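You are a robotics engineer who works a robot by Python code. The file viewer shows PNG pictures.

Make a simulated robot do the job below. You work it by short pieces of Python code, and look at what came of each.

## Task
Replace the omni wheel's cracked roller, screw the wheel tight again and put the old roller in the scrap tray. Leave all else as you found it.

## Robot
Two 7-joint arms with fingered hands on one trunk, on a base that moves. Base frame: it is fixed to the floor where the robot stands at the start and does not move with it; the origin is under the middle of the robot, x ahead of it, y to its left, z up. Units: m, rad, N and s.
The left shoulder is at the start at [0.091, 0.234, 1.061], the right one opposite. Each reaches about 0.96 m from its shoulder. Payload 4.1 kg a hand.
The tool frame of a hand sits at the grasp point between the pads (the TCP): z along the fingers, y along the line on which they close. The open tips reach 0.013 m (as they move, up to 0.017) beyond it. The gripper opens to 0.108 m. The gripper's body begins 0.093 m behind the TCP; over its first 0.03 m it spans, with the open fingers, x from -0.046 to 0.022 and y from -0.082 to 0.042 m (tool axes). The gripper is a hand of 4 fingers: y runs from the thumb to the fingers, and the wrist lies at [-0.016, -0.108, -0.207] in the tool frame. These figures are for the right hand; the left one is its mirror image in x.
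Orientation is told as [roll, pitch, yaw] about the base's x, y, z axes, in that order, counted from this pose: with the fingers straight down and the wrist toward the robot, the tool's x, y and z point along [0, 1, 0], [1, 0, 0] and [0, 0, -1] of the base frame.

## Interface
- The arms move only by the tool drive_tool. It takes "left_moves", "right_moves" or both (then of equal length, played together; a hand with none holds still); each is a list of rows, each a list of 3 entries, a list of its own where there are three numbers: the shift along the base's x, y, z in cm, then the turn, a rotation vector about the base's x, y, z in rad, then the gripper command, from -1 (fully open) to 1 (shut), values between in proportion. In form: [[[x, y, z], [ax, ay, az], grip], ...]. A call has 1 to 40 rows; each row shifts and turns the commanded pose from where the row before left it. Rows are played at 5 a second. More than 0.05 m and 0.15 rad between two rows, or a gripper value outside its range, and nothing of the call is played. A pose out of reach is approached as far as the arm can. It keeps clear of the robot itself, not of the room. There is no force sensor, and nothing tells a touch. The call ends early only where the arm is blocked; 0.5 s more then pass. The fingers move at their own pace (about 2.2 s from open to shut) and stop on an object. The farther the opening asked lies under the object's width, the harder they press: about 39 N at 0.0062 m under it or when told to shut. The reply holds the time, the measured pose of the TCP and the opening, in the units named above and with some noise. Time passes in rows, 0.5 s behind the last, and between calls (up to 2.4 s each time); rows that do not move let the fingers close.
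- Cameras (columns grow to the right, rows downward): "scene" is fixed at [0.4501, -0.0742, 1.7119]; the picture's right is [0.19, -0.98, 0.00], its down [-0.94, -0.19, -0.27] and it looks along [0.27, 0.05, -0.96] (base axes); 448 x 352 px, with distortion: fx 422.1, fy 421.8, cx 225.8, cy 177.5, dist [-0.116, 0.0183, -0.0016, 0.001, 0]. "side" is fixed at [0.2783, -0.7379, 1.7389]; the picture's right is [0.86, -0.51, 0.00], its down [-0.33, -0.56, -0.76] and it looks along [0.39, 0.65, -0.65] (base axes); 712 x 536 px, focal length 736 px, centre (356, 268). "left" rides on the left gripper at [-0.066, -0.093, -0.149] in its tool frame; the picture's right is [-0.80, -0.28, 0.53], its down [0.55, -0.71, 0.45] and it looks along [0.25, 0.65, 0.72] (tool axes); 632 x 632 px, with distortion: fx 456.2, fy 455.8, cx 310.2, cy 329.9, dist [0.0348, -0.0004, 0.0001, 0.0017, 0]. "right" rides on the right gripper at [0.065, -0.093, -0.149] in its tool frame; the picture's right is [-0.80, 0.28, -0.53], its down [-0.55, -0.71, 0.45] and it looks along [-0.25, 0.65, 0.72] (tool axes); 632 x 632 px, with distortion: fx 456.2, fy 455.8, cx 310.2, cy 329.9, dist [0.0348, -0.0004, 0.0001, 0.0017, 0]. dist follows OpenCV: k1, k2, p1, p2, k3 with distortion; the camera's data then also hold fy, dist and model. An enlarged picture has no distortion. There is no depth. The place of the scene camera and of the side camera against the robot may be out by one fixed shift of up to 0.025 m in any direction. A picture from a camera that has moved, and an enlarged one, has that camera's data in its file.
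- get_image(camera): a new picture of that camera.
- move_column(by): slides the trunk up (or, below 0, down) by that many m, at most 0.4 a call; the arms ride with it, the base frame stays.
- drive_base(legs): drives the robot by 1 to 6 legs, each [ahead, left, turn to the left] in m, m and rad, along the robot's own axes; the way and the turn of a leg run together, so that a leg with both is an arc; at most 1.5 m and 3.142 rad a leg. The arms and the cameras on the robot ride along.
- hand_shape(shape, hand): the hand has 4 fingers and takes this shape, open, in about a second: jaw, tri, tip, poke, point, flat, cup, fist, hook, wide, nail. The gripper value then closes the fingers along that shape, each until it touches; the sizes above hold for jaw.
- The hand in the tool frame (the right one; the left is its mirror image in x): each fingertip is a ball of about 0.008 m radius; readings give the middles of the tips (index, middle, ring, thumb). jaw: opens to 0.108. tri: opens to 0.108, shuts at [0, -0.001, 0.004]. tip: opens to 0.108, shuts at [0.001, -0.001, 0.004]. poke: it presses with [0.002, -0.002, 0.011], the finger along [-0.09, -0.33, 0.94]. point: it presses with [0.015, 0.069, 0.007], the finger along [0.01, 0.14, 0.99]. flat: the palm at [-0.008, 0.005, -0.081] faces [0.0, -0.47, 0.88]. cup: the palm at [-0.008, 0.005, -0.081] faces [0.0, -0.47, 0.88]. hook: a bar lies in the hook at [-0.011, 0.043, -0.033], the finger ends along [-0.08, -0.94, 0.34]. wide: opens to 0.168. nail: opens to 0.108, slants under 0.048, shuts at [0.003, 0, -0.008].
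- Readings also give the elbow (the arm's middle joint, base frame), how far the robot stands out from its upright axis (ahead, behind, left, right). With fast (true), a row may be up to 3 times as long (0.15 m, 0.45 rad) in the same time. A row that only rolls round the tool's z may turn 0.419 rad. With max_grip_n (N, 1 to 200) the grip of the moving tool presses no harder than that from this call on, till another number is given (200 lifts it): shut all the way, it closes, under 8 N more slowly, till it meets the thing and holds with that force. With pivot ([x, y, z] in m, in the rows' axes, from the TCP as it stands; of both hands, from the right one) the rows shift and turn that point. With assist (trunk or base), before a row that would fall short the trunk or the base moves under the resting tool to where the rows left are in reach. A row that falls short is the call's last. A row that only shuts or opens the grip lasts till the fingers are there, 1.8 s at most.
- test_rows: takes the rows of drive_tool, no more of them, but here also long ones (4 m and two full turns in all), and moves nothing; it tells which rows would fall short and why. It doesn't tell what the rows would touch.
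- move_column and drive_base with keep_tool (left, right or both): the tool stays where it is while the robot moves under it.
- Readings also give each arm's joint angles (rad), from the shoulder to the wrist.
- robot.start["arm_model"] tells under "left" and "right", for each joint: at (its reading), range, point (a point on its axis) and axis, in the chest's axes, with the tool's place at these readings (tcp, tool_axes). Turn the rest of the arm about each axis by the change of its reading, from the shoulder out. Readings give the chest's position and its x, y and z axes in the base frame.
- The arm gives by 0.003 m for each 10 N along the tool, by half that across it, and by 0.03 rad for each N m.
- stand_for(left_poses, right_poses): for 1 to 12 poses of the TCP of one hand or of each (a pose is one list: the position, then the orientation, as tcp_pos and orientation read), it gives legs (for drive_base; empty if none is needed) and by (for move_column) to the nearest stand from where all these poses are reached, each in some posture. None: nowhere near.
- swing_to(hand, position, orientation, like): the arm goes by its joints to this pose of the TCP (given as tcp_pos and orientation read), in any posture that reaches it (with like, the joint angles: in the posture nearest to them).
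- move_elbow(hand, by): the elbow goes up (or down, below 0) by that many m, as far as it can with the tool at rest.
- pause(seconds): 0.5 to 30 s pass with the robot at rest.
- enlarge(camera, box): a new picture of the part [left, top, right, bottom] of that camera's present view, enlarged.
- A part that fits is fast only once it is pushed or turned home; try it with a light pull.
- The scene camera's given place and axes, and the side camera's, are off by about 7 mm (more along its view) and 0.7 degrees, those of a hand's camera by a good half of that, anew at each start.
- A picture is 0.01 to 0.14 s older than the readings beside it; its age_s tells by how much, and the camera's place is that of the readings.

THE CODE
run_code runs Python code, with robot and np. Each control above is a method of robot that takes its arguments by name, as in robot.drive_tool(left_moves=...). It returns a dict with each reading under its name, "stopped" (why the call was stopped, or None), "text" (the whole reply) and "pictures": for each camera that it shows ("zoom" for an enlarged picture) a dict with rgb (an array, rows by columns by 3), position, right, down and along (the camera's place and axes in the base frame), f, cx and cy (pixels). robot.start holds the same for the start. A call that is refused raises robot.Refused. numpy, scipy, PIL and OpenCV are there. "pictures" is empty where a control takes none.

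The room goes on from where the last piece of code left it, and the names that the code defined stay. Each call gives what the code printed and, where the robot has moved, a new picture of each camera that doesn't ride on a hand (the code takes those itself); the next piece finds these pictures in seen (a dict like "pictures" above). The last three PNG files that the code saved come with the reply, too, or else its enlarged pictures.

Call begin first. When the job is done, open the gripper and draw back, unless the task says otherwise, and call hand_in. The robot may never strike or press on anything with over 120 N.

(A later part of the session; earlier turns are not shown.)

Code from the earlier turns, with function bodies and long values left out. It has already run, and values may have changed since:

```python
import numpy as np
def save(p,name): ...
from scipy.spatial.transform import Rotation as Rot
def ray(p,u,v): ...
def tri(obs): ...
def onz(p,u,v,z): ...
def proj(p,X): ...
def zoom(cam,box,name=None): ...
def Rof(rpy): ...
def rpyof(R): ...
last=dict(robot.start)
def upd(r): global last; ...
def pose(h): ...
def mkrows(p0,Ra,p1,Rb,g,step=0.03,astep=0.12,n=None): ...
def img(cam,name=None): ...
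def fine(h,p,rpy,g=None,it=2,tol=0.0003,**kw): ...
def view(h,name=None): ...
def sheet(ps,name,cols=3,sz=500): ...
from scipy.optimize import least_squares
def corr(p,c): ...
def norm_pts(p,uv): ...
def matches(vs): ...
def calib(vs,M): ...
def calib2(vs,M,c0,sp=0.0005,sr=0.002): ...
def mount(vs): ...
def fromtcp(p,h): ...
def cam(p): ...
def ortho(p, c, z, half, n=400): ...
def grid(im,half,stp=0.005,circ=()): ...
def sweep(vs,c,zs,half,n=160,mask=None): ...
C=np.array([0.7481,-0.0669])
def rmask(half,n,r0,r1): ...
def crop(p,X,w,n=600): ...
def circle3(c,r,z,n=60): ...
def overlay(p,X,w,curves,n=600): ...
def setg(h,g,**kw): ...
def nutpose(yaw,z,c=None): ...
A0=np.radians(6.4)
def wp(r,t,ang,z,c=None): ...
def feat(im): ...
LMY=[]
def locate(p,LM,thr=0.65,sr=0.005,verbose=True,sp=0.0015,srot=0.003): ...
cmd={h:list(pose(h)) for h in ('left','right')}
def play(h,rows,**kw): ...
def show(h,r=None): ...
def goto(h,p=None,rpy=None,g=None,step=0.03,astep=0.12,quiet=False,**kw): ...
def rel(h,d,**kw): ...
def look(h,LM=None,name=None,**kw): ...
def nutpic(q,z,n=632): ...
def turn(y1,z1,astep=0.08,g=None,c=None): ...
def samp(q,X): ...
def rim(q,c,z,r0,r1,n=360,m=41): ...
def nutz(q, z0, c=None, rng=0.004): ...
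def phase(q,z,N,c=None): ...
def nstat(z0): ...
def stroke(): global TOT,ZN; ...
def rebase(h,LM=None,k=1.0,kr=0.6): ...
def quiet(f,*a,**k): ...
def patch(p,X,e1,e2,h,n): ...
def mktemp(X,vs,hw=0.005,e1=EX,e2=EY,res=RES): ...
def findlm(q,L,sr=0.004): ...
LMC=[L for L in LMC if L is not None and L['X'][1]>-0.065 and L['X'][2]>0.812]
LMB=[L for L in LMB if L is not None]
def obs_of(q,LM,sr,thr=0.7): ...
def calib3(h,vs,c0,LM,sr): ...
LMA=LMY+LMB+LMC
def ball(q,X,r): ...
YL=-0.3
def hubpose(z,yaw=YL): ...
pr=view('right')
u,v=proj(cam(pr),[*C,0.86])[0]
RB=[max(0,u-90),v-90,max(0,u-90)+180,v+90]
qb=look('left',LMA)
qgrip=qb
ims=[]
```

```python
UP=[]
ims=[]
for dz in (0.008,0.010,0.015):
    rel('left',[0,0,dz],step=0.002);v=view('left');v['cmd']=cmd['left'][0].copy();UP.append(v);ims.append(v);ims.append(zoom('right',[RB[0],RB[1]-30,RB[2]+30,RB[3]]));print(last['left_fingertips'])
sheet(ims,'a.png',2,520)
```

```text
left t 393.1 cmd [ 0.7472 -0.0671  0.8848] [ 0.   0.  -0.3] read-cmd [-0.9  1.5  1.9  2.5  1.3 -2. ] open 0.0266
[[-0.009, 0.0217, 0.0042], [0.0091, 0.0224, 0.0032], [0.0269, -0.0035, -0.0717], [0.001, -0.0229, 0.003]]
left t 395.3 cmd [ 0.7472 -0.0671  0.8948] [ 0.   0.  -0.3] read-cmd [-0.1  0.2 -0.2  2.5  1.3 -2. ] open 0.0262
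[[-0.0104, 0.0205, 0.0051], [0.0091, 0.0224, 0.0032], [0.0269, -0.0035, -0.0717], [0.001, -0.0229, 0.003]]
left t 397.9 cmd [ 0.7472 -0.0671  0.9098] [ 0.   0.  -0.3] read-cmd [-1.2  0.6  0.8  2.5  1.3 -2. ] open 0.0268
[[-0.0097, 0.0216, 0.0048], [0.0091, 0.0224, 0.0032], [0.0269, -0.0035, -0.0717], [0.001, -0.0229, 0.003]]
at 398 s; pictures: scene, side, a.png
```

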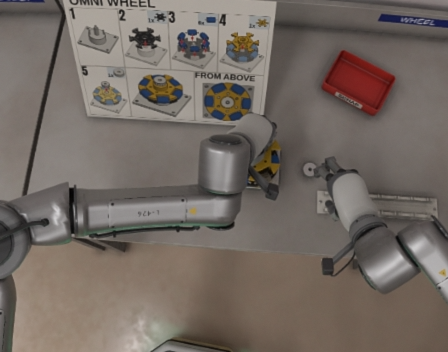

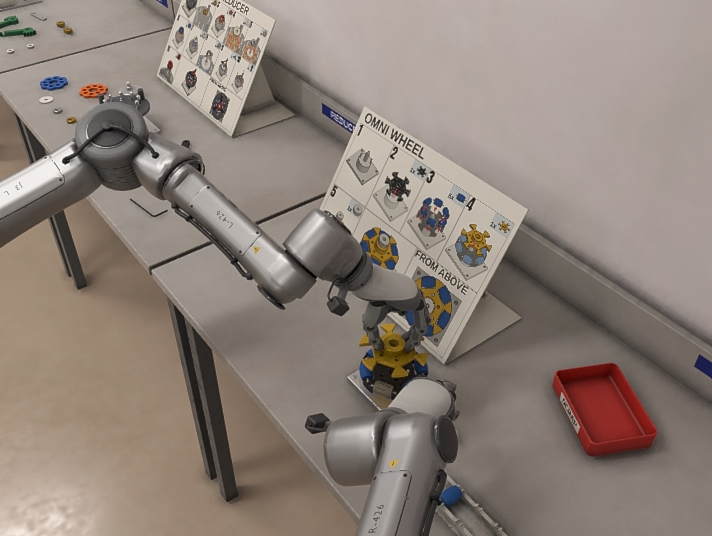

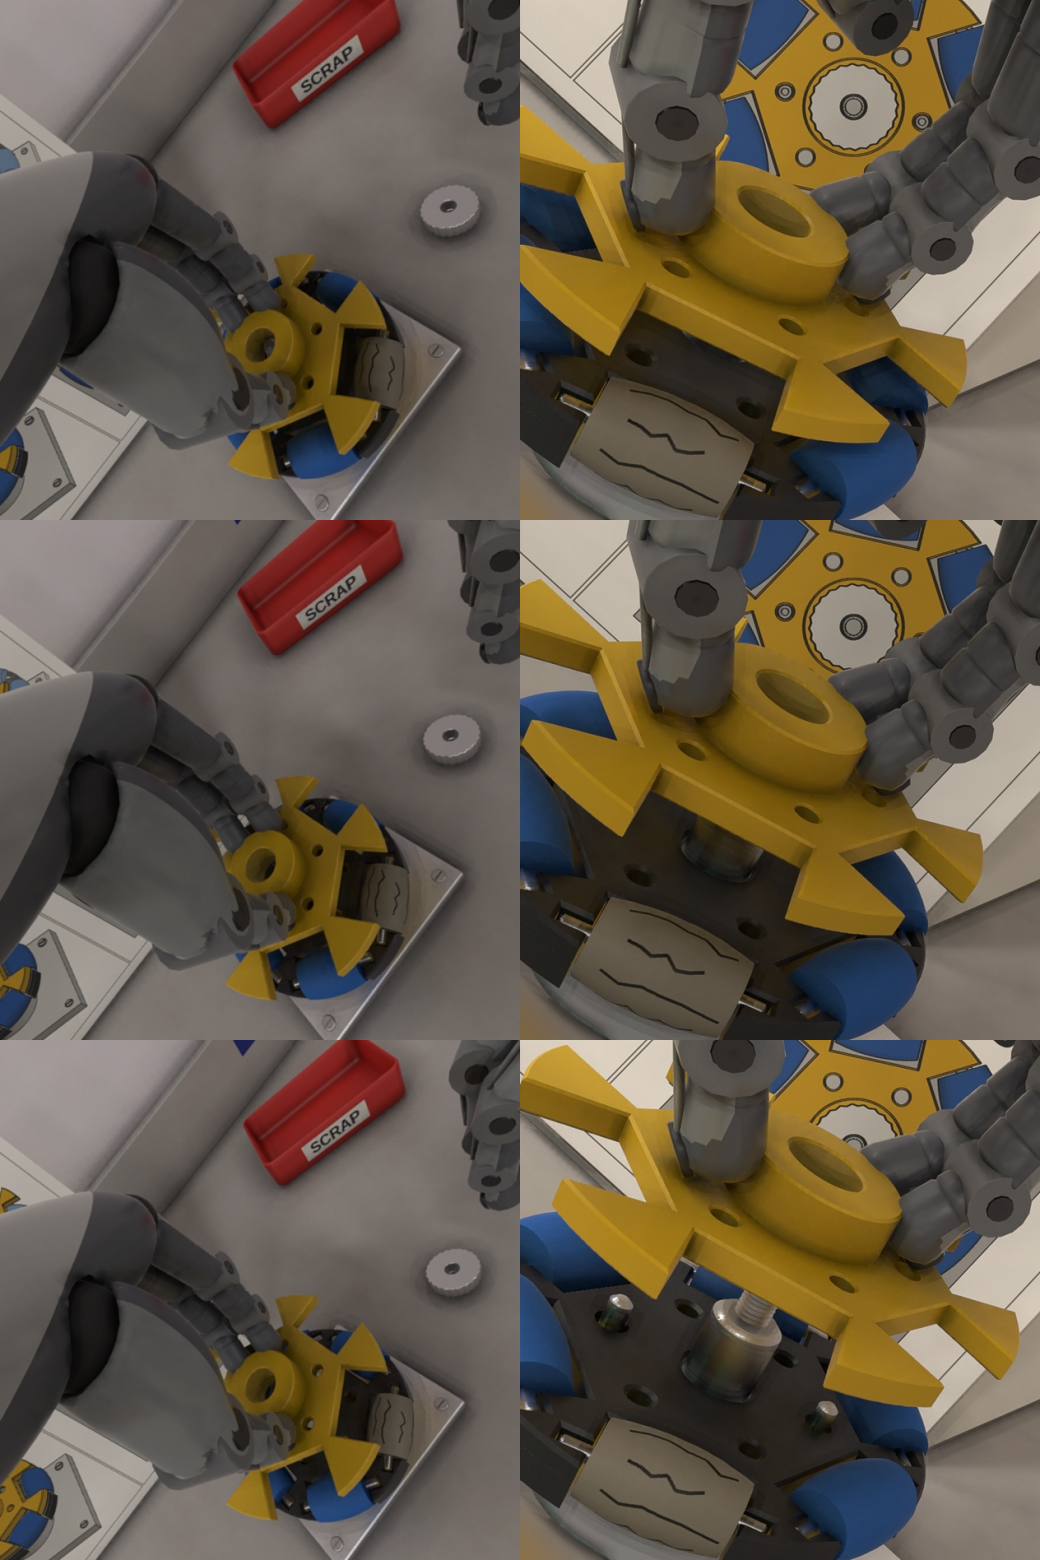

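```python
LHOME=(cmd['left'][0].copy(),cmd['left'][1].copy())
rel('left',[0,0,0.01],step=0.005)
goto('left',[0.71,0.19,0.92],step=0.015)
goto('left',[0.71,0.19,0.84],step=0.015)
vl=view('left')
goto('right',[0.70,-0.15,0.94],[0,-0.2,0.2])
VB=[];ZB=[]
for p,o in [([0.70,-0.11,0.92],[0,-0.4,0.3]),([0.725,-0.10,0.92],[0,0,0]),([0.72,-0.11,0.92],[0,0,-0.5]),([0.72,-0.11,0.93],[0,0.15,-1.0]),([0.72,-0.09,0.94],[-0.25,0.2,0.0])]:
    goto('right',p,o);q=look('right',LMB+LMC);VB.append(q)
    u,v=proj(q,wp(0.04,0,A0+np.radians(210),0.848))[0];z=zoom('right',[u-60,v-60,u+60,v+60]);ZB.append(z)
sheet(VB+[vl],'a.png',3,420);sheet(ZB[:4],'b.png',2,632)
```

```text
left t 399.5 cmd [ 0.7472 -0.0671  0.9198] [ 0.   0.  -0.3] read-cmd [-0.2  1.2  0.6  0.6  1.9 -2. ] open 0.0271
left t 403.7 cmd [0.71 0.19 0.92] [ 0.   0.  -0.3] read-cmd [-1.   2.4  0.9  0.6  1.9 -2. ] open 0.027
left t 405.6 cmd [0.71 0.19 0.84] [ 0.   0.  -0.3] read-cmd [-1.   2.7  0.2  0.6  1.9 -2. ] open 0.0275
right t 407.2 cmd [ 0.7  -0.15  0.94] [ 0.  -0.2  0.2] read-cmd [ 0.1  0.6 -2.1 -4.2  1.2 -5.8] open 0.0475
right t 409.0 cmd [ 0.7  -0.11  0.92] [ 0.  -0.4  0.3] read-cmd [ 1.4 -0.1 -0.5 -3.2 -5.2 -3. ] open 0.0475
   true-cmd [ 1.46  0.03 -0.55] [-1.7 -3.  -2.7] true-read [0.06 0.13 0.05]
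right t 411.1 cmd [ 0.725 -0.1    0.92 ] [-0.  0. -0.] read-cmd [ 1.   0.4 -0.7 -3.   4.   1. ] open 0.0475
   true-cmd [ 1.14  0.08 -0.94] [-5.   2.1  0.3] true-read [ 0.04 -0.22 -0.14]
right t 413.2 cmd [ 0.72 -0.11  0.92] [ 0.   0.  -0.5] read-cmd [ 1.  -0.1 -1.3  0.4 -1.4 -1. ] open 0.0475
   true-cmd [ 0.88  0.67 -0.72] [-0.9 -1.4  0.2] true-read [-0.12  0.77  0.58]
right t 415.3 cmd [ 0.72 -0.11  0.93] [ 0.    0.15 -1.  ] read-cmd [-1.   1.2  0.2 -6.3  4.2  1. ] open 0.0475
locate: too few
   true-cmd [-0.8  1.6  0.1] [-5.5  1.2 -0.4] true-read [0. 0. 0.]
right t 418.3 cmd [ 0.72 -0.09  0.94] [-0.25  0.2   0.  ] read-cmd [ 2.1  0.8 -2.  -4.9 -4.   2. ] open 0.0475
   true-cmd [ 0.09  1.59 -0.74] [-4.2 -4.  -1.1] true-read [ 0.19 -0.51  0.36]
at 419 s; pictures: scene, side, a.png, b.png
```

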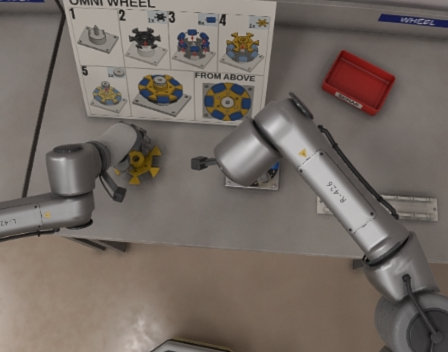

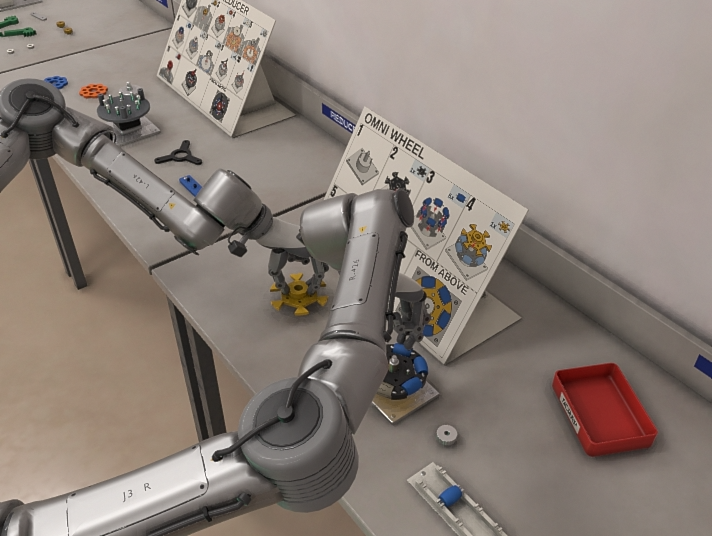

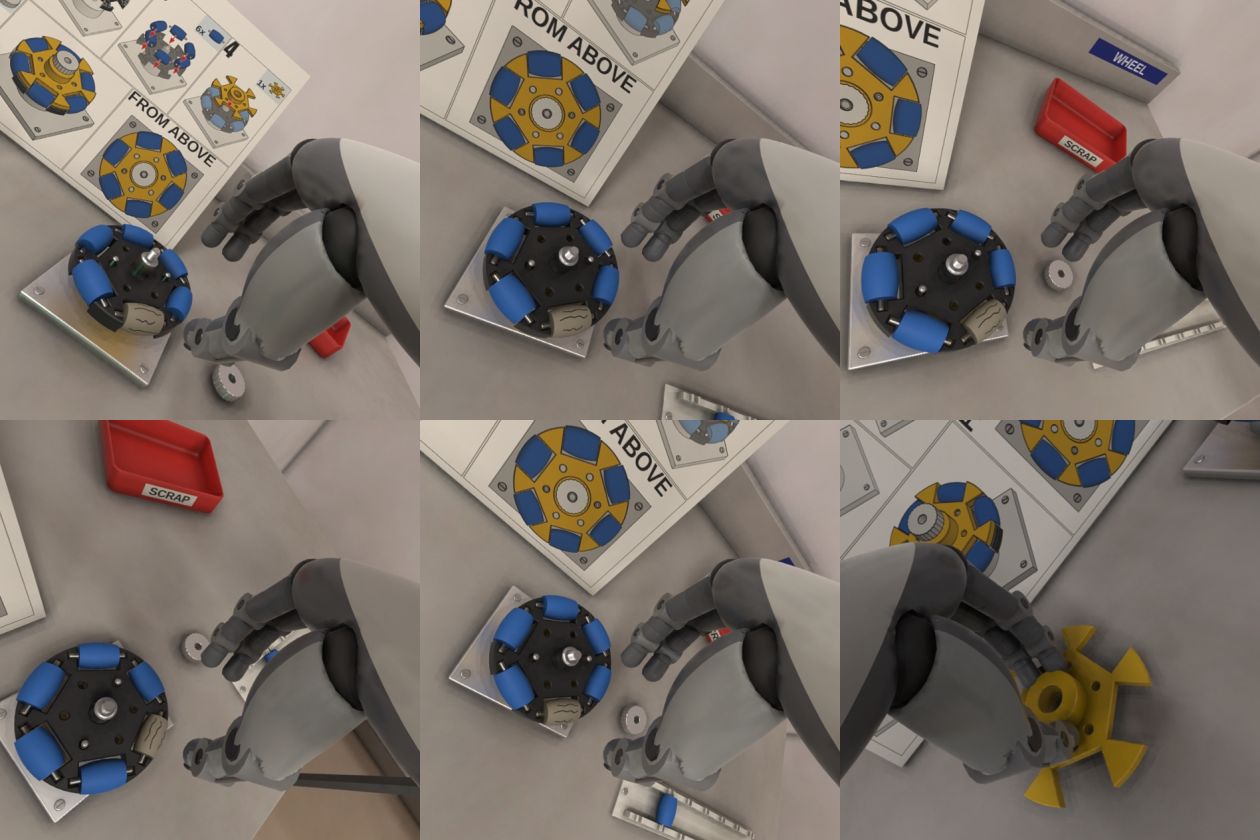

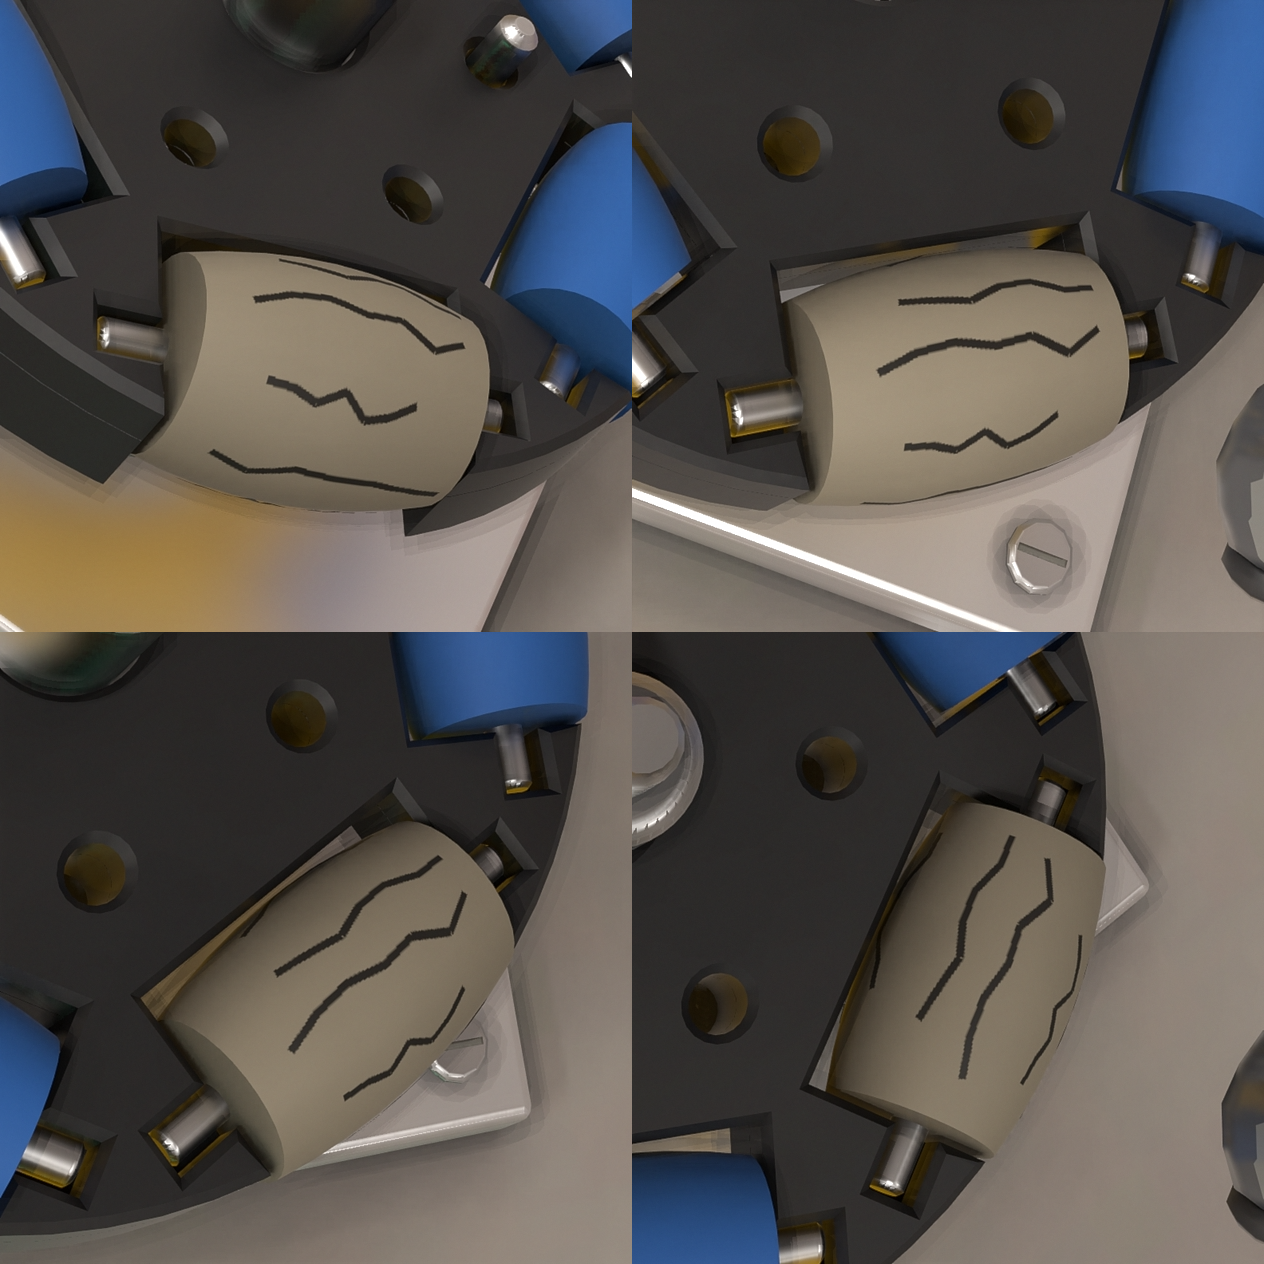

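```python
def withpose(z,q):
    d=dict(z)
    for k in ('position','right','down','along'): d[k]=q[k]
    d['dist']=None;return d
ZQ=[withpose(z,q) for z,q in zip(ZB,VB)]
AR=A0+np.radians(210)
er=np.array([np.cos(AR),np.sin(AR),0]);et=np.array([-np.sin(AR),np.cos(AR),0]);EZ=np.array([0,0,1.])
def wcoord(X): d=np.array(X)-[*C,0];return np.array([d@er,d@et,d[2]])
# corners of the slot's mouth, pocket corner, holes
o={'slotL_in':[(0,94,290),(1,718-632,379),(2,140,1123-632)],
   'slotR_in':[(1,1164-632,296),(2,499,817-632)],
   'slotR_out':[(0,529,440),(1,1179-632,362),(2,539,871-632)],
   'slotL_out':[(1,725-632,455),(2,181,1188-632)],
   'pocketL':[(0,159,217),(1,769-632,262),(2,132,993-632)],
   'pocketR':[(1,1089-632,210),(2,397,778-632)],
   'holeL':[(0,194,137),(1,794-632,143),(2,97,871-632)],
   'holeR':[(0,412,194),(1,1031-632,113),(2,301,716-632)],
   'axleL':[(0,101,333),(1,733-632,412),(2,167,1148-632)]}
for k,v in o.items():
    X,e=tri([(ZQ[i],a,b) for i,a,b in v]);print(k,wcoord(X),np.array(e)*1000)
ims=[grid(patch(z,wp(0.04,0,AR,0.8487),-er,-et,0.026,624),0.026,0.002) for z in ZQ[:4]]
sheet(ims,'a.png',2,624)
```

```text
slotL_in [ 0.0417 -0.022   0.8473] [0.1493 0.1702 0.2605]
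slotR_in [0.0416 0.0232 0.8483] [0.0352 0.0352]
slotR_out [0.0482 0.0233 0.848 ] [0.1542 0.2131 0.1127]
slotL_out [ 0.0483 -0.0221  0.8468] [0.1175 0.1175]
pocketL [ 0.0323 -0.016   0.8477] [0.0518 0.1392 0.0887]
pocketR [0.0322 0.0166 0.8487] [0.0378 0.0378]
holeL [ 0.0217 -0.0121  0.8477] [0.0168 0.0369 0.0394]
holeR [0.0216 0.0128 0.8477] [0.0334 0.0491 0.0252]
axleL [ 0.0448 -0.0207  0.8459] [0.0536 0.1459 0.1182]
at 419 s; pictures: a.png
```

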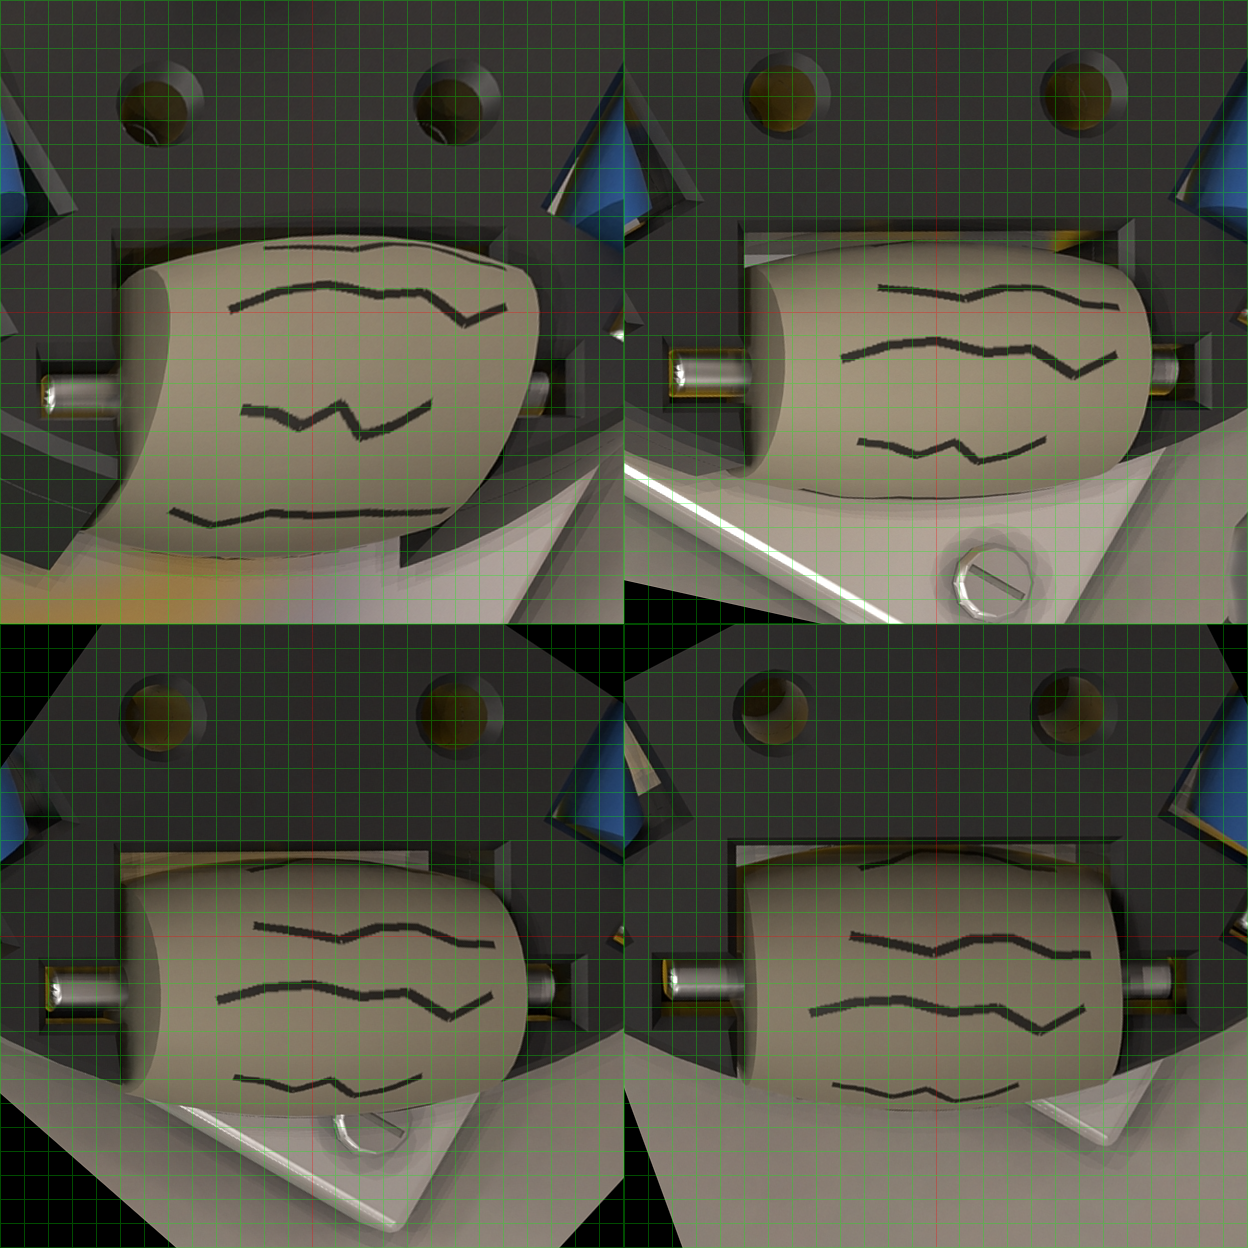

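```python
AM=robot.start['arm_model']
def fk(h,qv):
    m=AM[h];R=np.eye(3);t=np.zeros(3);pts=[]
    for i in range(7):
        a=np.array(m['axis'][i]);p=np.array(m['point'][i]);pts.append(R@p+t)
        Ri=Rot.from_rotvec(a/np.linalg.norm(a)*(qv[i]-m['at'][i])).as_matrix()
        t=R@(p-Ri@p)+t;R=R@Ri
    Rc=np.array(last['chest axes']).T;pc=np.array(last['chest position'])
    return pc+Rc@(R@np.array(m['tcp'])+t),Rc@R@np.array(m['tool_axes']).T,np.array([pc+Rc@p for p in pts])
print(fk('right',last['right_joint angles'])[0],last['right_tcp_pos'])
def ik(h,P,Rr,q0,w=0.002):
    rg=np.array(AM[h]['range'])
    def res(q):
        p,R,_=fk(h,q);return np.r_[(p-P),0.3*Rot.from_matrix(R@Rr.T).as_rotvec(),w*(q-q0)]
    s_=least_squares(res,np.clip(q0,rg[:,0]+0.01,rg[:,1]-0.01),bounds=(rg[:,0],rg[:,1]))
    return s_.x,np.linalg.norm(res(s_.x)[:6]),np.minimum(s_.x-rg[:,0],rg[:,1]-s_.x).min(),fk(h,s_.x)[2][3]
RC=wp(0.045,0.0003,AR,0.8453);print(RC)
YW=AR-np.pi;TILT=-0.78
qn=np.array(last['right_joint angles']);qf=np.array([1.6,1.0,-1.3,1.6,1.3,-1.1,0.8])
for nm,P,o in (('wheel',RC,[0,TILT,YW]),('rack+',[0.705,-0.288,0.813],[0,0,1.68]),('rack-',[0.705,-0.288,0.813],[0,0,-1.46]),('tray',[0.88,-0.33,0.815],[0,-0.3,0.0]),('nut-1.3',[*C,0.88],[0,0,-1.3]),('nut1.5',[*C,0.88],[0,0,1.5])):
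    for q0 in (qn,qf): print(nm,*ik('right',np.array(P),Rof(o),q0))
T1=zoom('scene',[310,40,405,125],'a.png')
```

```text
[ 0.7164 -0.0875  0.9409] [0.7199, -0.0879, 0.9389]
[ 0.7121 -0.0938  0.8453]
wheel [ 0.8162  0.9545 -0.7687  1.769  -2.521   0.3308 -2.5183] 4.490480846542342e-05 0.3413397340451998 [ 0.334  -0.5003  0.9231]
wheel [ 0.5732  0.7135 -0.679   1.9339  0.2567 -0.5031  0.6746] 4.8420118765187674e-05 0.5793651094323717 [ 0.2983 -0.4508  0.8129]
rack+ [ 1.848   0.7068 -2.5656  0.9014 -2.8623 -1.2551 -1.9418] 0.003378271439279236 4.440892098500626e-16 [ 0.4448 -0.3366  1.1802]
rack+ [ 1.1431  0.9194 -0.8248  1.2095  1.9432 -1.5134 -1.1967] 5.925012922644553e-05 0.49376498912854294 [ 0.3963 -0.4615  1.0065]
rack- [ 1.4503  0.8388 -1.3602  1.2251 -2.0384  1.8238 -1.0601] 2.9712413718426704e-05 0.1833625694330927 [ 0.4361 -0.4037  1.0795]
rack- [ 1.453   0.8701 -1.5111  1.6229  1.2369 -1.831   2.49  ] 3.743890216236135e-05 0.1761340525163415 [ 0.4306 -0.4144  1.0796]
tray [ 1.2542  0.9359 -1.1998  0.9395 -1.9503  0.5846 -2.6903] 2.9624832201082222e-05 0.3116538511491931 [ 0.4053 -0.4537  1.0325]
tray [ 1.1664  0.9373 -1.2577  1.2893  0.7056 -0.6729  1.032 ] 2.916096465326003e-05 1.2239514231704784 [ 0.3948 -0.4627  1.0034]
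nut-1.3 [ 1.6803  0.3576 -1.3635  0.7657 -2.0186  1.8667 -1.2012] 2.0647006451099773e-05 0.14041003673213326 [ 0.4744 -0.2068  1.1107]
nut-1.3 [ 1.6745  0.3985 -1.5095  1.2038  1.3373 -1.8837  2.3748] 3.133556393815541e-05 0.12340689968476881 [ 0.4753 -0.2232  1.1086]
nut1.5 [ 2.0031  0.4409 -2.441   0.8816 -2.8623 -1.0392 -1.4695] 9.920258071426719e-05 1.554312234475219e-14 [ 0.4486 -0.2187  1.2154]
nut1.5 [ 1.3796  0.6338 -0.9365  1.1918  1.8118 -1.3132 -0.721 ] 5.985126598436469e-05 0.6939012135976304 [ 0.46   -0.3438  1.0414]
at 419 s; pictures: a.png
```

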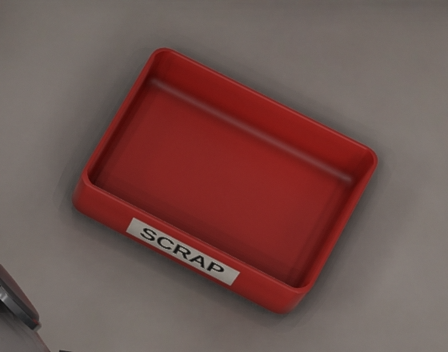

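```python
goto('right',[0.68,-0.16,1.0],[0,0,0])
goto('right',[0.58,-0.28,1.05],[0,-0.3,0.2])
P=np.array([0.60,-0.26,1.04]);o=[0,-0.3,0.3]
ql,e,m,el=ik('right',P,Rof(o),qf);print(ql,e,m,el)
try:
    r=upd(robot.swing_to(hand='right',position=P.tolist(),orientation=o,like=ql.tolist()));print(r['text'])
    cmd['right']=[P,Rof(o)]
except robot.Refused as ex: print('refused',ex)
vl2=view('left');sheet([vl,vl2],'a.png',2,500)
```

```text
right t 420.1 cmd [ 0.68 -0.16  1.  ] [-0.  0.  0.] read-cmd [-0.9 -1.5 -0.9 -0.  -3.  -3. ] open 0.0475
right t 422.5 cmd [ 0.58 -0.28  1.05] [ 0.  -0.3  0.2] read-cmd [-0.3 -0.2 -1.1 -1.3 -3.3 -0.6] open 0.0475
[ 1.4628  1.6062 -1.2027  2.3515  1.0881 -0.9085  1.0761] 2.7451881726977098e-05 0.16181078160587248 [ 0.2212 -0.5794  1.1683]
time: 426.8
left_tcp_pos: [0.71, 0.1921, 0.841]
left_orientation: [0.0, 0.002, -0.302]
left_opening: 0.0275
left_shape: tri
left_fingertips: [[-0.0097, 0.0216, 0.0048], [0.0091, 0.0224, 0.0032], [0.0269, -0.0035, -0.0717], [0.001, -0.0229, 0.003]]
left_joint angles: [1.606, 1.114, -1.754, 1.911, 1.042, -0.756, 1.145]
left_elbow: [0.3779, 0.4777, 1.1468]
right_tcp_pos: [0.6005, -0.2594, 1.0399]
right_orientation: [0.001, -0.301, 0.301]
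right_opening: 0.0475
right_shape: tri
right_fingertips: [[0.0087, 0.032, 0.0057], [-0.0093, 0.0322, 0.004], [-0.0272, -0.0075, -0.0595], [-0.0036, -0.0313, 0.0035]]
right_joint angles: [1.412, 1.606, -1.133, 2.363, 1.093, -0.93, 1.072]
right_elbow: [0.2186, -0.582, 1.1629]
trunk travel left (down, up): [-0.55, 0.39]
robot x, y, heading: [0.0011, -0.0017, 0.002]
stands out: [0.774, 0.289, 0.558, 0.657]
chest position: [0.0042, -0.0008, 1.0457]
chest axes: [[1.0, 0.0, -0.004], [0.0, 1.0, 0.0004], [0.004, -0.0004, 1.0]]
at 427 s; pictures: scene, side, a.png
```

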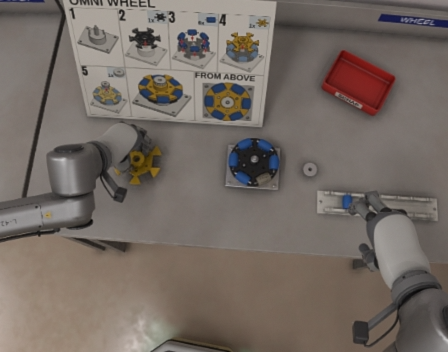

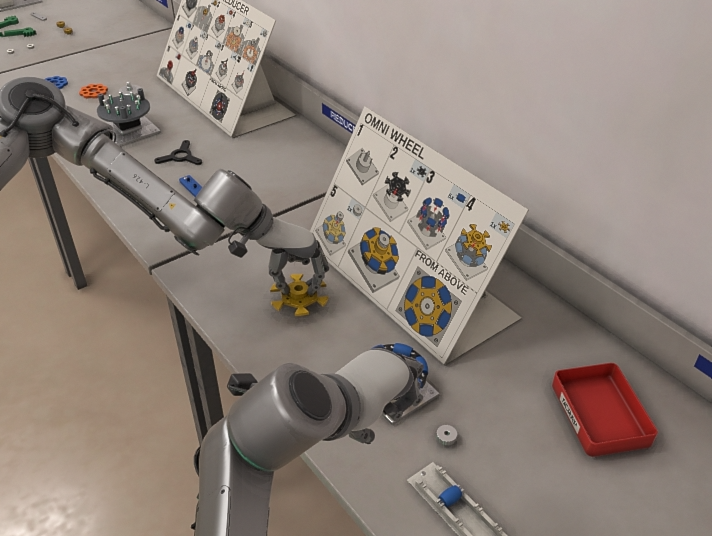

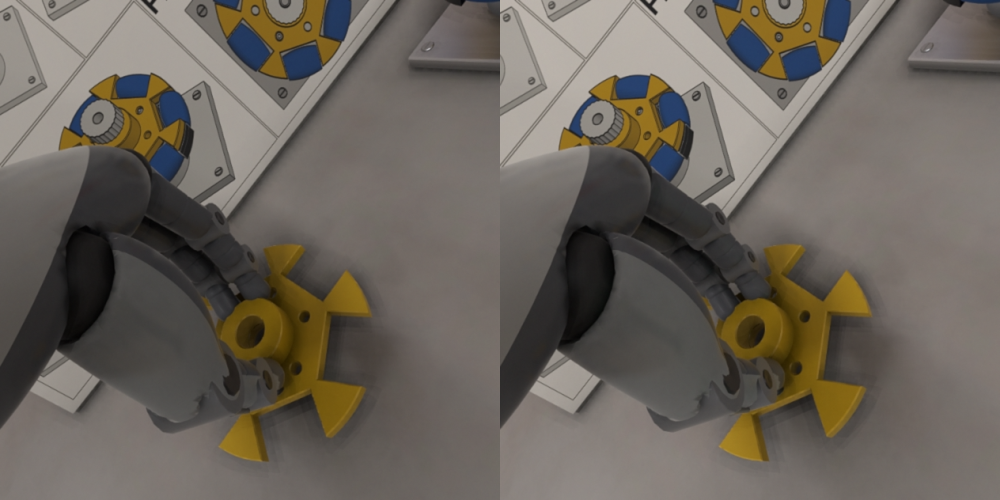

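```python
def plate_in_hand(v,ref=None):
    """tcp pose at which the held plate would sit in its original place"""
    d=dict(v);d['tcp']=ref or qgrip['tcp']
    q=locate(d,LMY,thr=0.55,sr=0.005,verbose=False,sp=0.005,srot=0.1)
    d['tcp']=q['tcp'];q=locate(d,LMY,thr=0.55,sr=0.002,verbose=False,sp=0.005,srot=0.1)
    ob=obs_of(q,LMY,0.0015,0.55);e=np.median([np.linalg.norm(proj(q,X)[0]-u) for X,u in ob])
    print('seat tcp',q['tcp'][0],rpyof(q['tcp'][1]),len(ob),round(e,2));return q
for v in [qgrip]+UP+[vl,vl2]: q=plate_in_hand(v)
```

```text
seat tcp [ 0.7475 -0.0673  0.8679] [ 0.0022 -0.0024 -0.3116] 13 0.22
seat tcp [ 0.7471 -0.0677  0.8699] [ 0.0383  0.0116 -0.3106] 12 0.49
seat tcp [ 0.747  -0.0677  0.8709] [ 0.0087  0.0157 -0.2987] 10 0.45
seat tcp [ 0.7471 -0.0676  0.8707] [ 0.0183  0.014  -0.2996] 10 0.67
seat tcp [ 0.7471 -0.0678  0.8705] [ 0.0357  0.0165 -0.3071] 15 0.72
seat tcp [ 0.747  -0.0677  0.8706] [ 0.0355  0.0157 -0.3075] 15 0.78
at 427 s; pictures: none, as the robot has not moved
```

```python
ROFF=np.array([-0.0003,0.0,0.0035]);OW=[0,TILT,YW];RW=Rof(OW)
def rollpose(X,o): return np.array(X)-Rof(o)@ROFF
PW=rollpose(RC,OW);print(PW)
# landmarks on the open wheel
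LMK=[mktemp(wp(0.025,0,A0+k*np.pi/3,0.8477),VB[:3]+VB[4:],0.0045) for k in (0,1,3,4)]
LMK=[L for L in LMK if L is not None];print(len(LMK))
LMO=LMB+LMC+LMK
goto('right',PW-RW[:,2]*0.05+[0,0,0.05],OW,g=0.3)
print(last['text'])
rebase('right',LMO)
goto('right',PW-RW[:,2]*0.035,OW,step=0.012);q=rebase('right',LMO)
save(q,'a.png');print(last['right_joint angles'],last['right_elbow'],last['right_fingertips'])
zoom('side',[350,340,450,440],'b.png');
```

```text
[ 0.7099 -0.0951  0.8478]
4
right t 430.0 cmd [ 0.6816 -0.1159  0.9333] [ 0.     -0.78    0.6353] read-cmd [0.4 2.3 1.  1.7 3.7 1.2] open 0.0388
time: 430.0
left_tcp_pos: [0.71, 0.1924, 0.8409]
left_orientation: [0.0, 0.002, -0.302]
left_opening: 0.0275
left_shape: tri
left_fingertips: [[-0.0097, 0.0216, 0.0048], [0.0091, 0.0224, 0.0032], [0.0269, -0.0035, -0.0717], [0.001, -0.0229, 0.003]]
left_joint angles: [1.618, 1.117, -1.752, 1.916, 1.059, -0.761, 1.138]
left_elbow: [0.376, 0.4753, 1.1443]
right_tcp_pos: [0.682, -0.1136, 0.9343]
right_orientation: [0.005, -0.778, 0.633]
right_opening: 0.0388
right_shape: tri
right_fingertips: [[0.0091, 0.0255, 0.0039], [-0.0094, 0.0265, 0.0043], [-0.0263, -0.008, -0.0588], [-0.0027, -0.0286, 0.0035]]
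right_joint angles: [0.867, 1.1, -0.983, 2.082, 0.026, -0.489, 1.319]
right_elbow: [0.315, -0.5313, 0.9593]
right joints allow a turn about the tool's z of: [1.745, -5.411]
trunk travel left (down, up): [-0.55, 0.39]
robot x, y, heading: [0.0011, -0.0017, 0.002]
stands out: [0.774, 0.289, 0.559, 0.605]
chest position: [0.0043, 0.0004, 1.0382]
chest axes: [[1.0, 0.0, -0.0044], [0.0, 1.0, 0.0001], [0.0044, -0.0001, 1.0]]
   true-cmd [0.79 1.87 1.73] [ 1.   3.3 -1. ] true-read [ 0.49 -0.56  0.66]
right t 432.2 cmd [ 0.6901 -0.1097  0.8727] [ 0.     -0.78    0.6353] read-cmd [ 0.3 -1.6 -1.6 -0.   1.2 -3.6] open 0.0388
   true-cmd [ 0.89 -0.98 -1.57] [ 1.   2.9 -0.5] true-read [0.37 0.75 0.2 ]
[0.733, 0.986, -0.942, 1.984, -0.091, -0.426, 1.281] [0.3065, -0.5154, 0.8987] [[0.0091, 0.0255, 0.0039], [-0.0094, 0.0265, 0.0043], [-0.0263, -0.008, -0.0588], [-0.0027, -0.0286, 0.0035]]
at 433 s; pictures: scene, side, a.png, b.png
```

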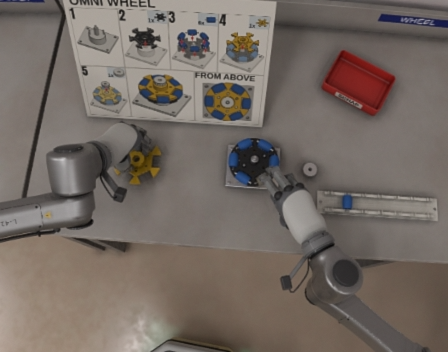

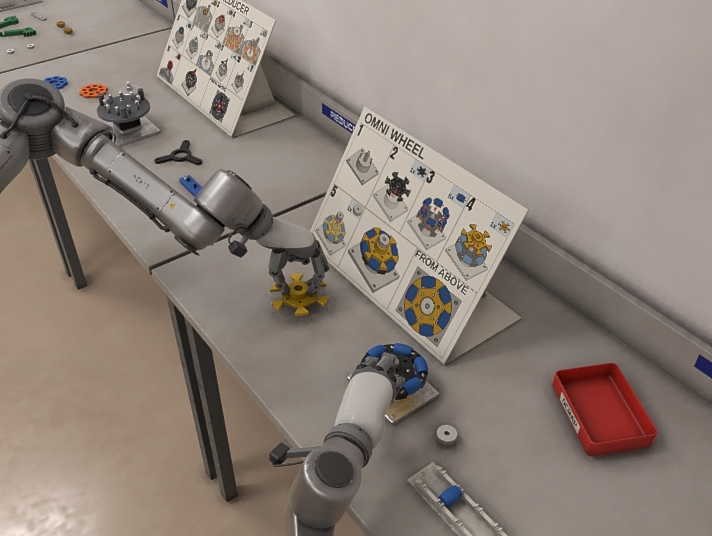

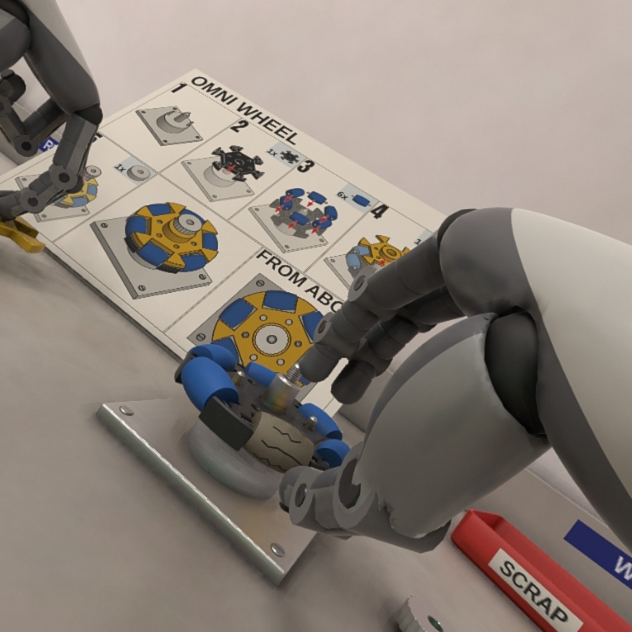

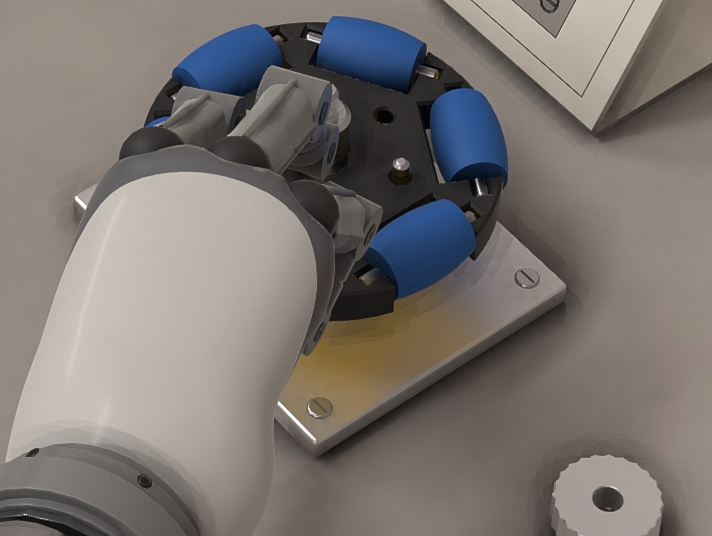

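```python
goto('right',PW-RW[:,2]*0.012,OW,g=0.36,step=0.006);q=rebase('right',LMO,k=0.7)
goto('right',PW,OW,step=0.004);q=rebase('right',LMO,k=0.7)
goto('right',PW,OW);q=look('right',LMO);print(last['right_opening'],last['right_fingertips'])
def hz(h,q,X,w=70):
    u,v=proj(q,X)[0];return withpose(zoom(h,[u-w,v-w,u+w,v+w]),q)
def tipsw(h,q): P,R=q['tcp'];return np.array([P+R@np.array(t) for t in last[h+'_fingertips']])
print([wcoord(t) for t in tipsw('right',q)])
z=hz('right',q,RC);sheet([z,zoom('side',[355,345,425,415])],'a.png',2,632)
```

```text
right t 434.2 cmd [ 0.7031 -0.1001  0.8563] [ 0.     -0.78    0.6353] read-cmd [-0.9 -0.7  1.   0.5  2.9 -1.2] open 0.0335
   true-cmd [-0.68 -0.82  0.35] [ 1.   3.3 -0.8] true-read [ 0.23  0.01 -0.63]
right t 436.0 cmd [ 0.7099 -0.0951  0.8478] [ 0.     -0.78    0.6353] read-cmd [ 0.1 -0.4  0.1 -5.7 -3.  -2.6] open 0.0335
   true-cmd [ 0.3  -0.2  -0.13] [-3.4 -2.4  0. ] true-read [-0.   -0.07  0.25]
right t 437.2 cmd [ 0.7099 -0.0951  0.8478] [ 0.     -0.78    0.6353] read-cmd [-0.6 -0.5 -0.5 -3.4 -3.8 -1.2] open 0.0335
   true-cmd [-0.53 -0.74  0.64] [-2.8 -2.8  0.6] true-read [-0.03 -0.3   1.23]
0.0335 [[0.0089, 0.0252, 0.0041], [-0.0101, 0.0253, 0.0028], [-0.0273, -0.0079, -0.0604], [-0.002, -0.0254, 0.003]]
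[array([ 0.0275, -0.0087,  0.8632]), array([0.0284, 0.0103, 0.8643]), array([0.0964, 0.0275, 0.8859]), array([0.0643, 0.0024, 0.8284])]
at 438 s; pictures: scene, side, a.png
```

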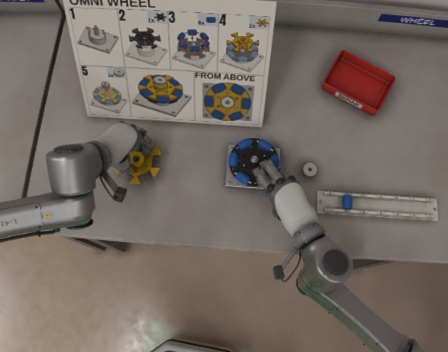

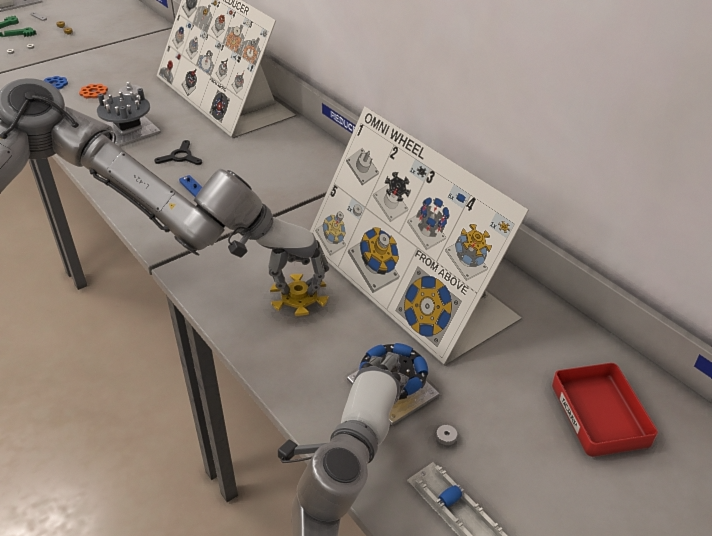

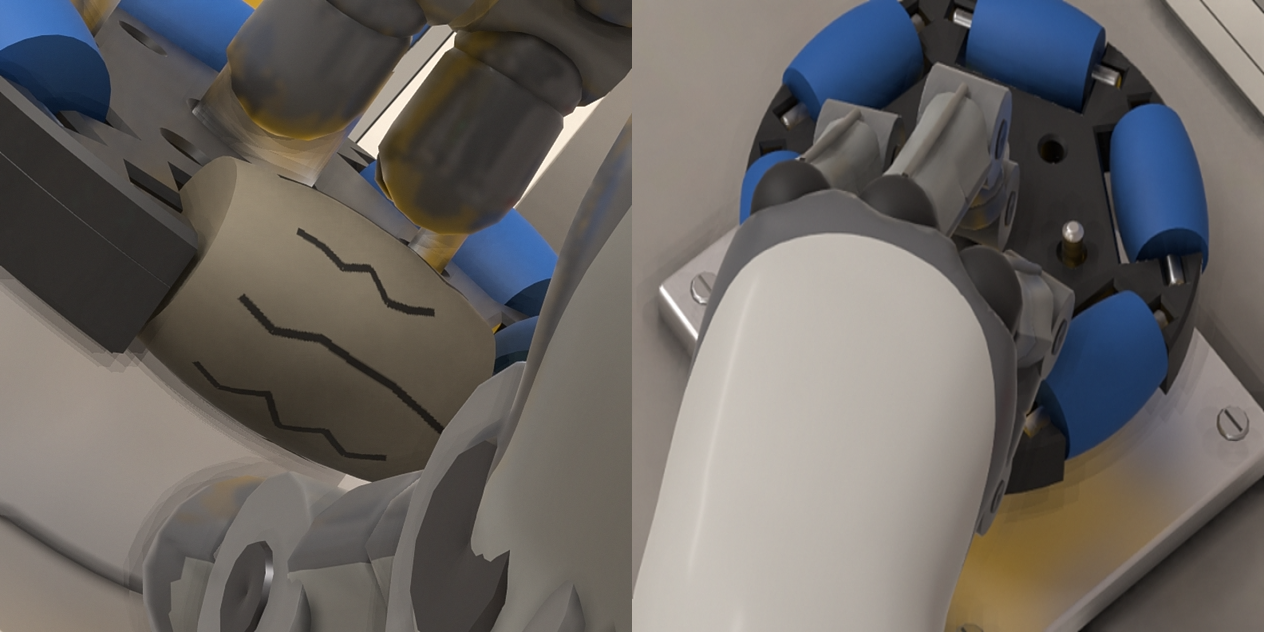

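```python
rel('right',RW[:,2]*0.0012)
setg('right',1,max_grip_n=8);upd(robot.pause(seconds=0.6));q=look('right',LMO);print(last['right_opening'],last['right_fingertips'])
print([wcoord(t) for t in tipsw('right',q)])
qold=q;zold=hz('right',q,RC);sheet([zold,zoom('side',[355,345,425,415])],'a.png',2,632)
```

```text
right t 438.4 cmd [ 0.7106 -0.0946  0.8469] [ 0.     -0.78    0.6353] read-cmd [-0.3  1.1  0.6 -1.7 -2.5  0.9] open 0.0335
   true-cmd [-0.47 -0.06  0.41] [-3.  -2.7 -0.3] true-read [-0.39 -1.13  0.05]
0.0161 [[0.0087, 0.0164, 0.0043], [-0.0097, 0.0155, 0.0043], [-0.0275, -0.0062, -0.0697], [0.0003, -0.0161, 0.0037]]
[array([ 0.0323, -0.009 ,  0.8558]), array([0.033 , 0.0094, 0.8552]), array([0.1005, 0.0271, 0.8926]), array([ 0.0559, -0.0005,  0.8334])]
at 441 s; pictures: scene, side, a.png
```

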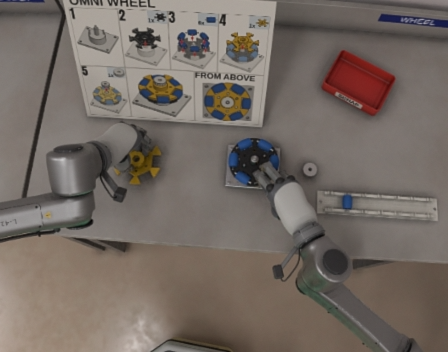

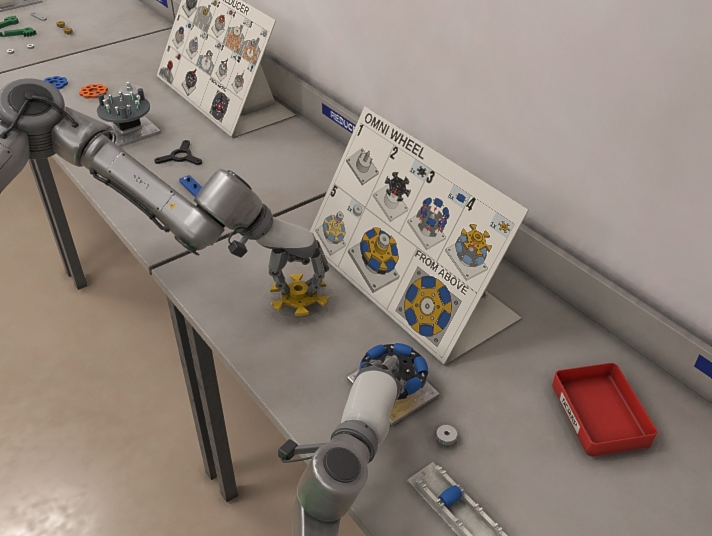

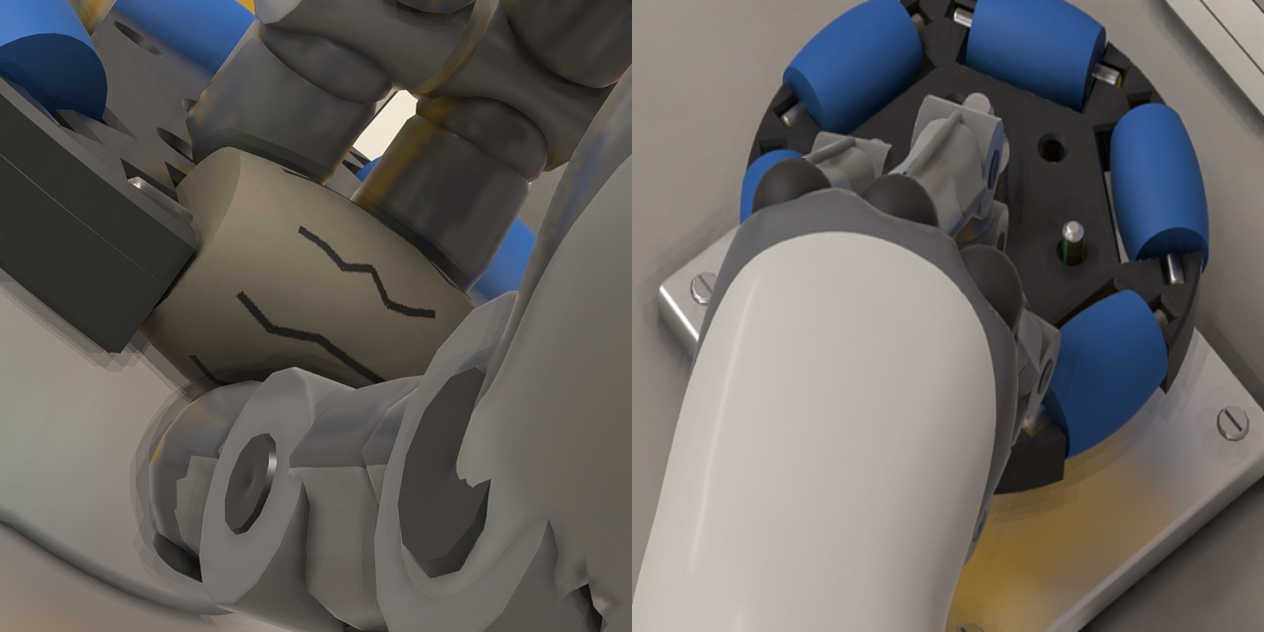

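```python
ims=[];OLD=[]
for dz in (0.003,0.004,0.008,0.015):
    rel('right',[0,0,dz],step=0.002);q=look('right',LMO);print(last['right_opening']);z=hz('right',q,q['tcp'][0]+RW@ROFF);ims.append(z);OLD.append((q,z))
sheet(ims,'a.png',2,600)
```

```text
right t 441.7 cmd [ 0.7106 -0.0946  0.8499] [ 0.     -0.78    0.6353] read-cmd [-0.9 -0.7  0.1 -2.3 -2.9 -1.8] open 0.0167
   true-cmd [-0.6  -0.82  0.47] [-3.8 -1.8 -0.2] true-read [ 0.27 -0.08  0.3 ]
0.0158
right t 443.3 cmd [ 0.7106 -0.0946  0.8539] [ 0.     -0.78    0.6353] read-cmd [-0.2 -0.  -0.4 -1.7 -1.3  2.6] open 0.0158
   true-cmd [-0.4  -0.23 -0.19] [-3.1 -1.8  1.5] true-read [-0.33 -0.1   0.15]
0.0167
right t 445.3 cmd [ 0.7106 -0.0946  0.8619] [ 0.     -0.78    0.6353] read-cmd [-0.3 -0.3  0.1 -1.7 -1.3  2.6] open 0.0158
   true-cmd [-0.02 -0.77  0.72] [-3.9 -0.7  1.4] true-read [ 0.26 -0.44  0.66]
0.0172
right t 447.9 cmd [ 0.7106 -0.0946  0.8769] [ 0.     -0.78    0.6353] read-cmd [-0.3 -0.1 -0.7 -3.5 -1.3 -1.8] open 0.0172
   true-cmd [-0.35 -0.47  0.04] [-3.6 -1.1 -0.2] true-read [-0.18 -0.23  0.77]
0.0158
at 448 s; pictures: scene, side, a.png
```

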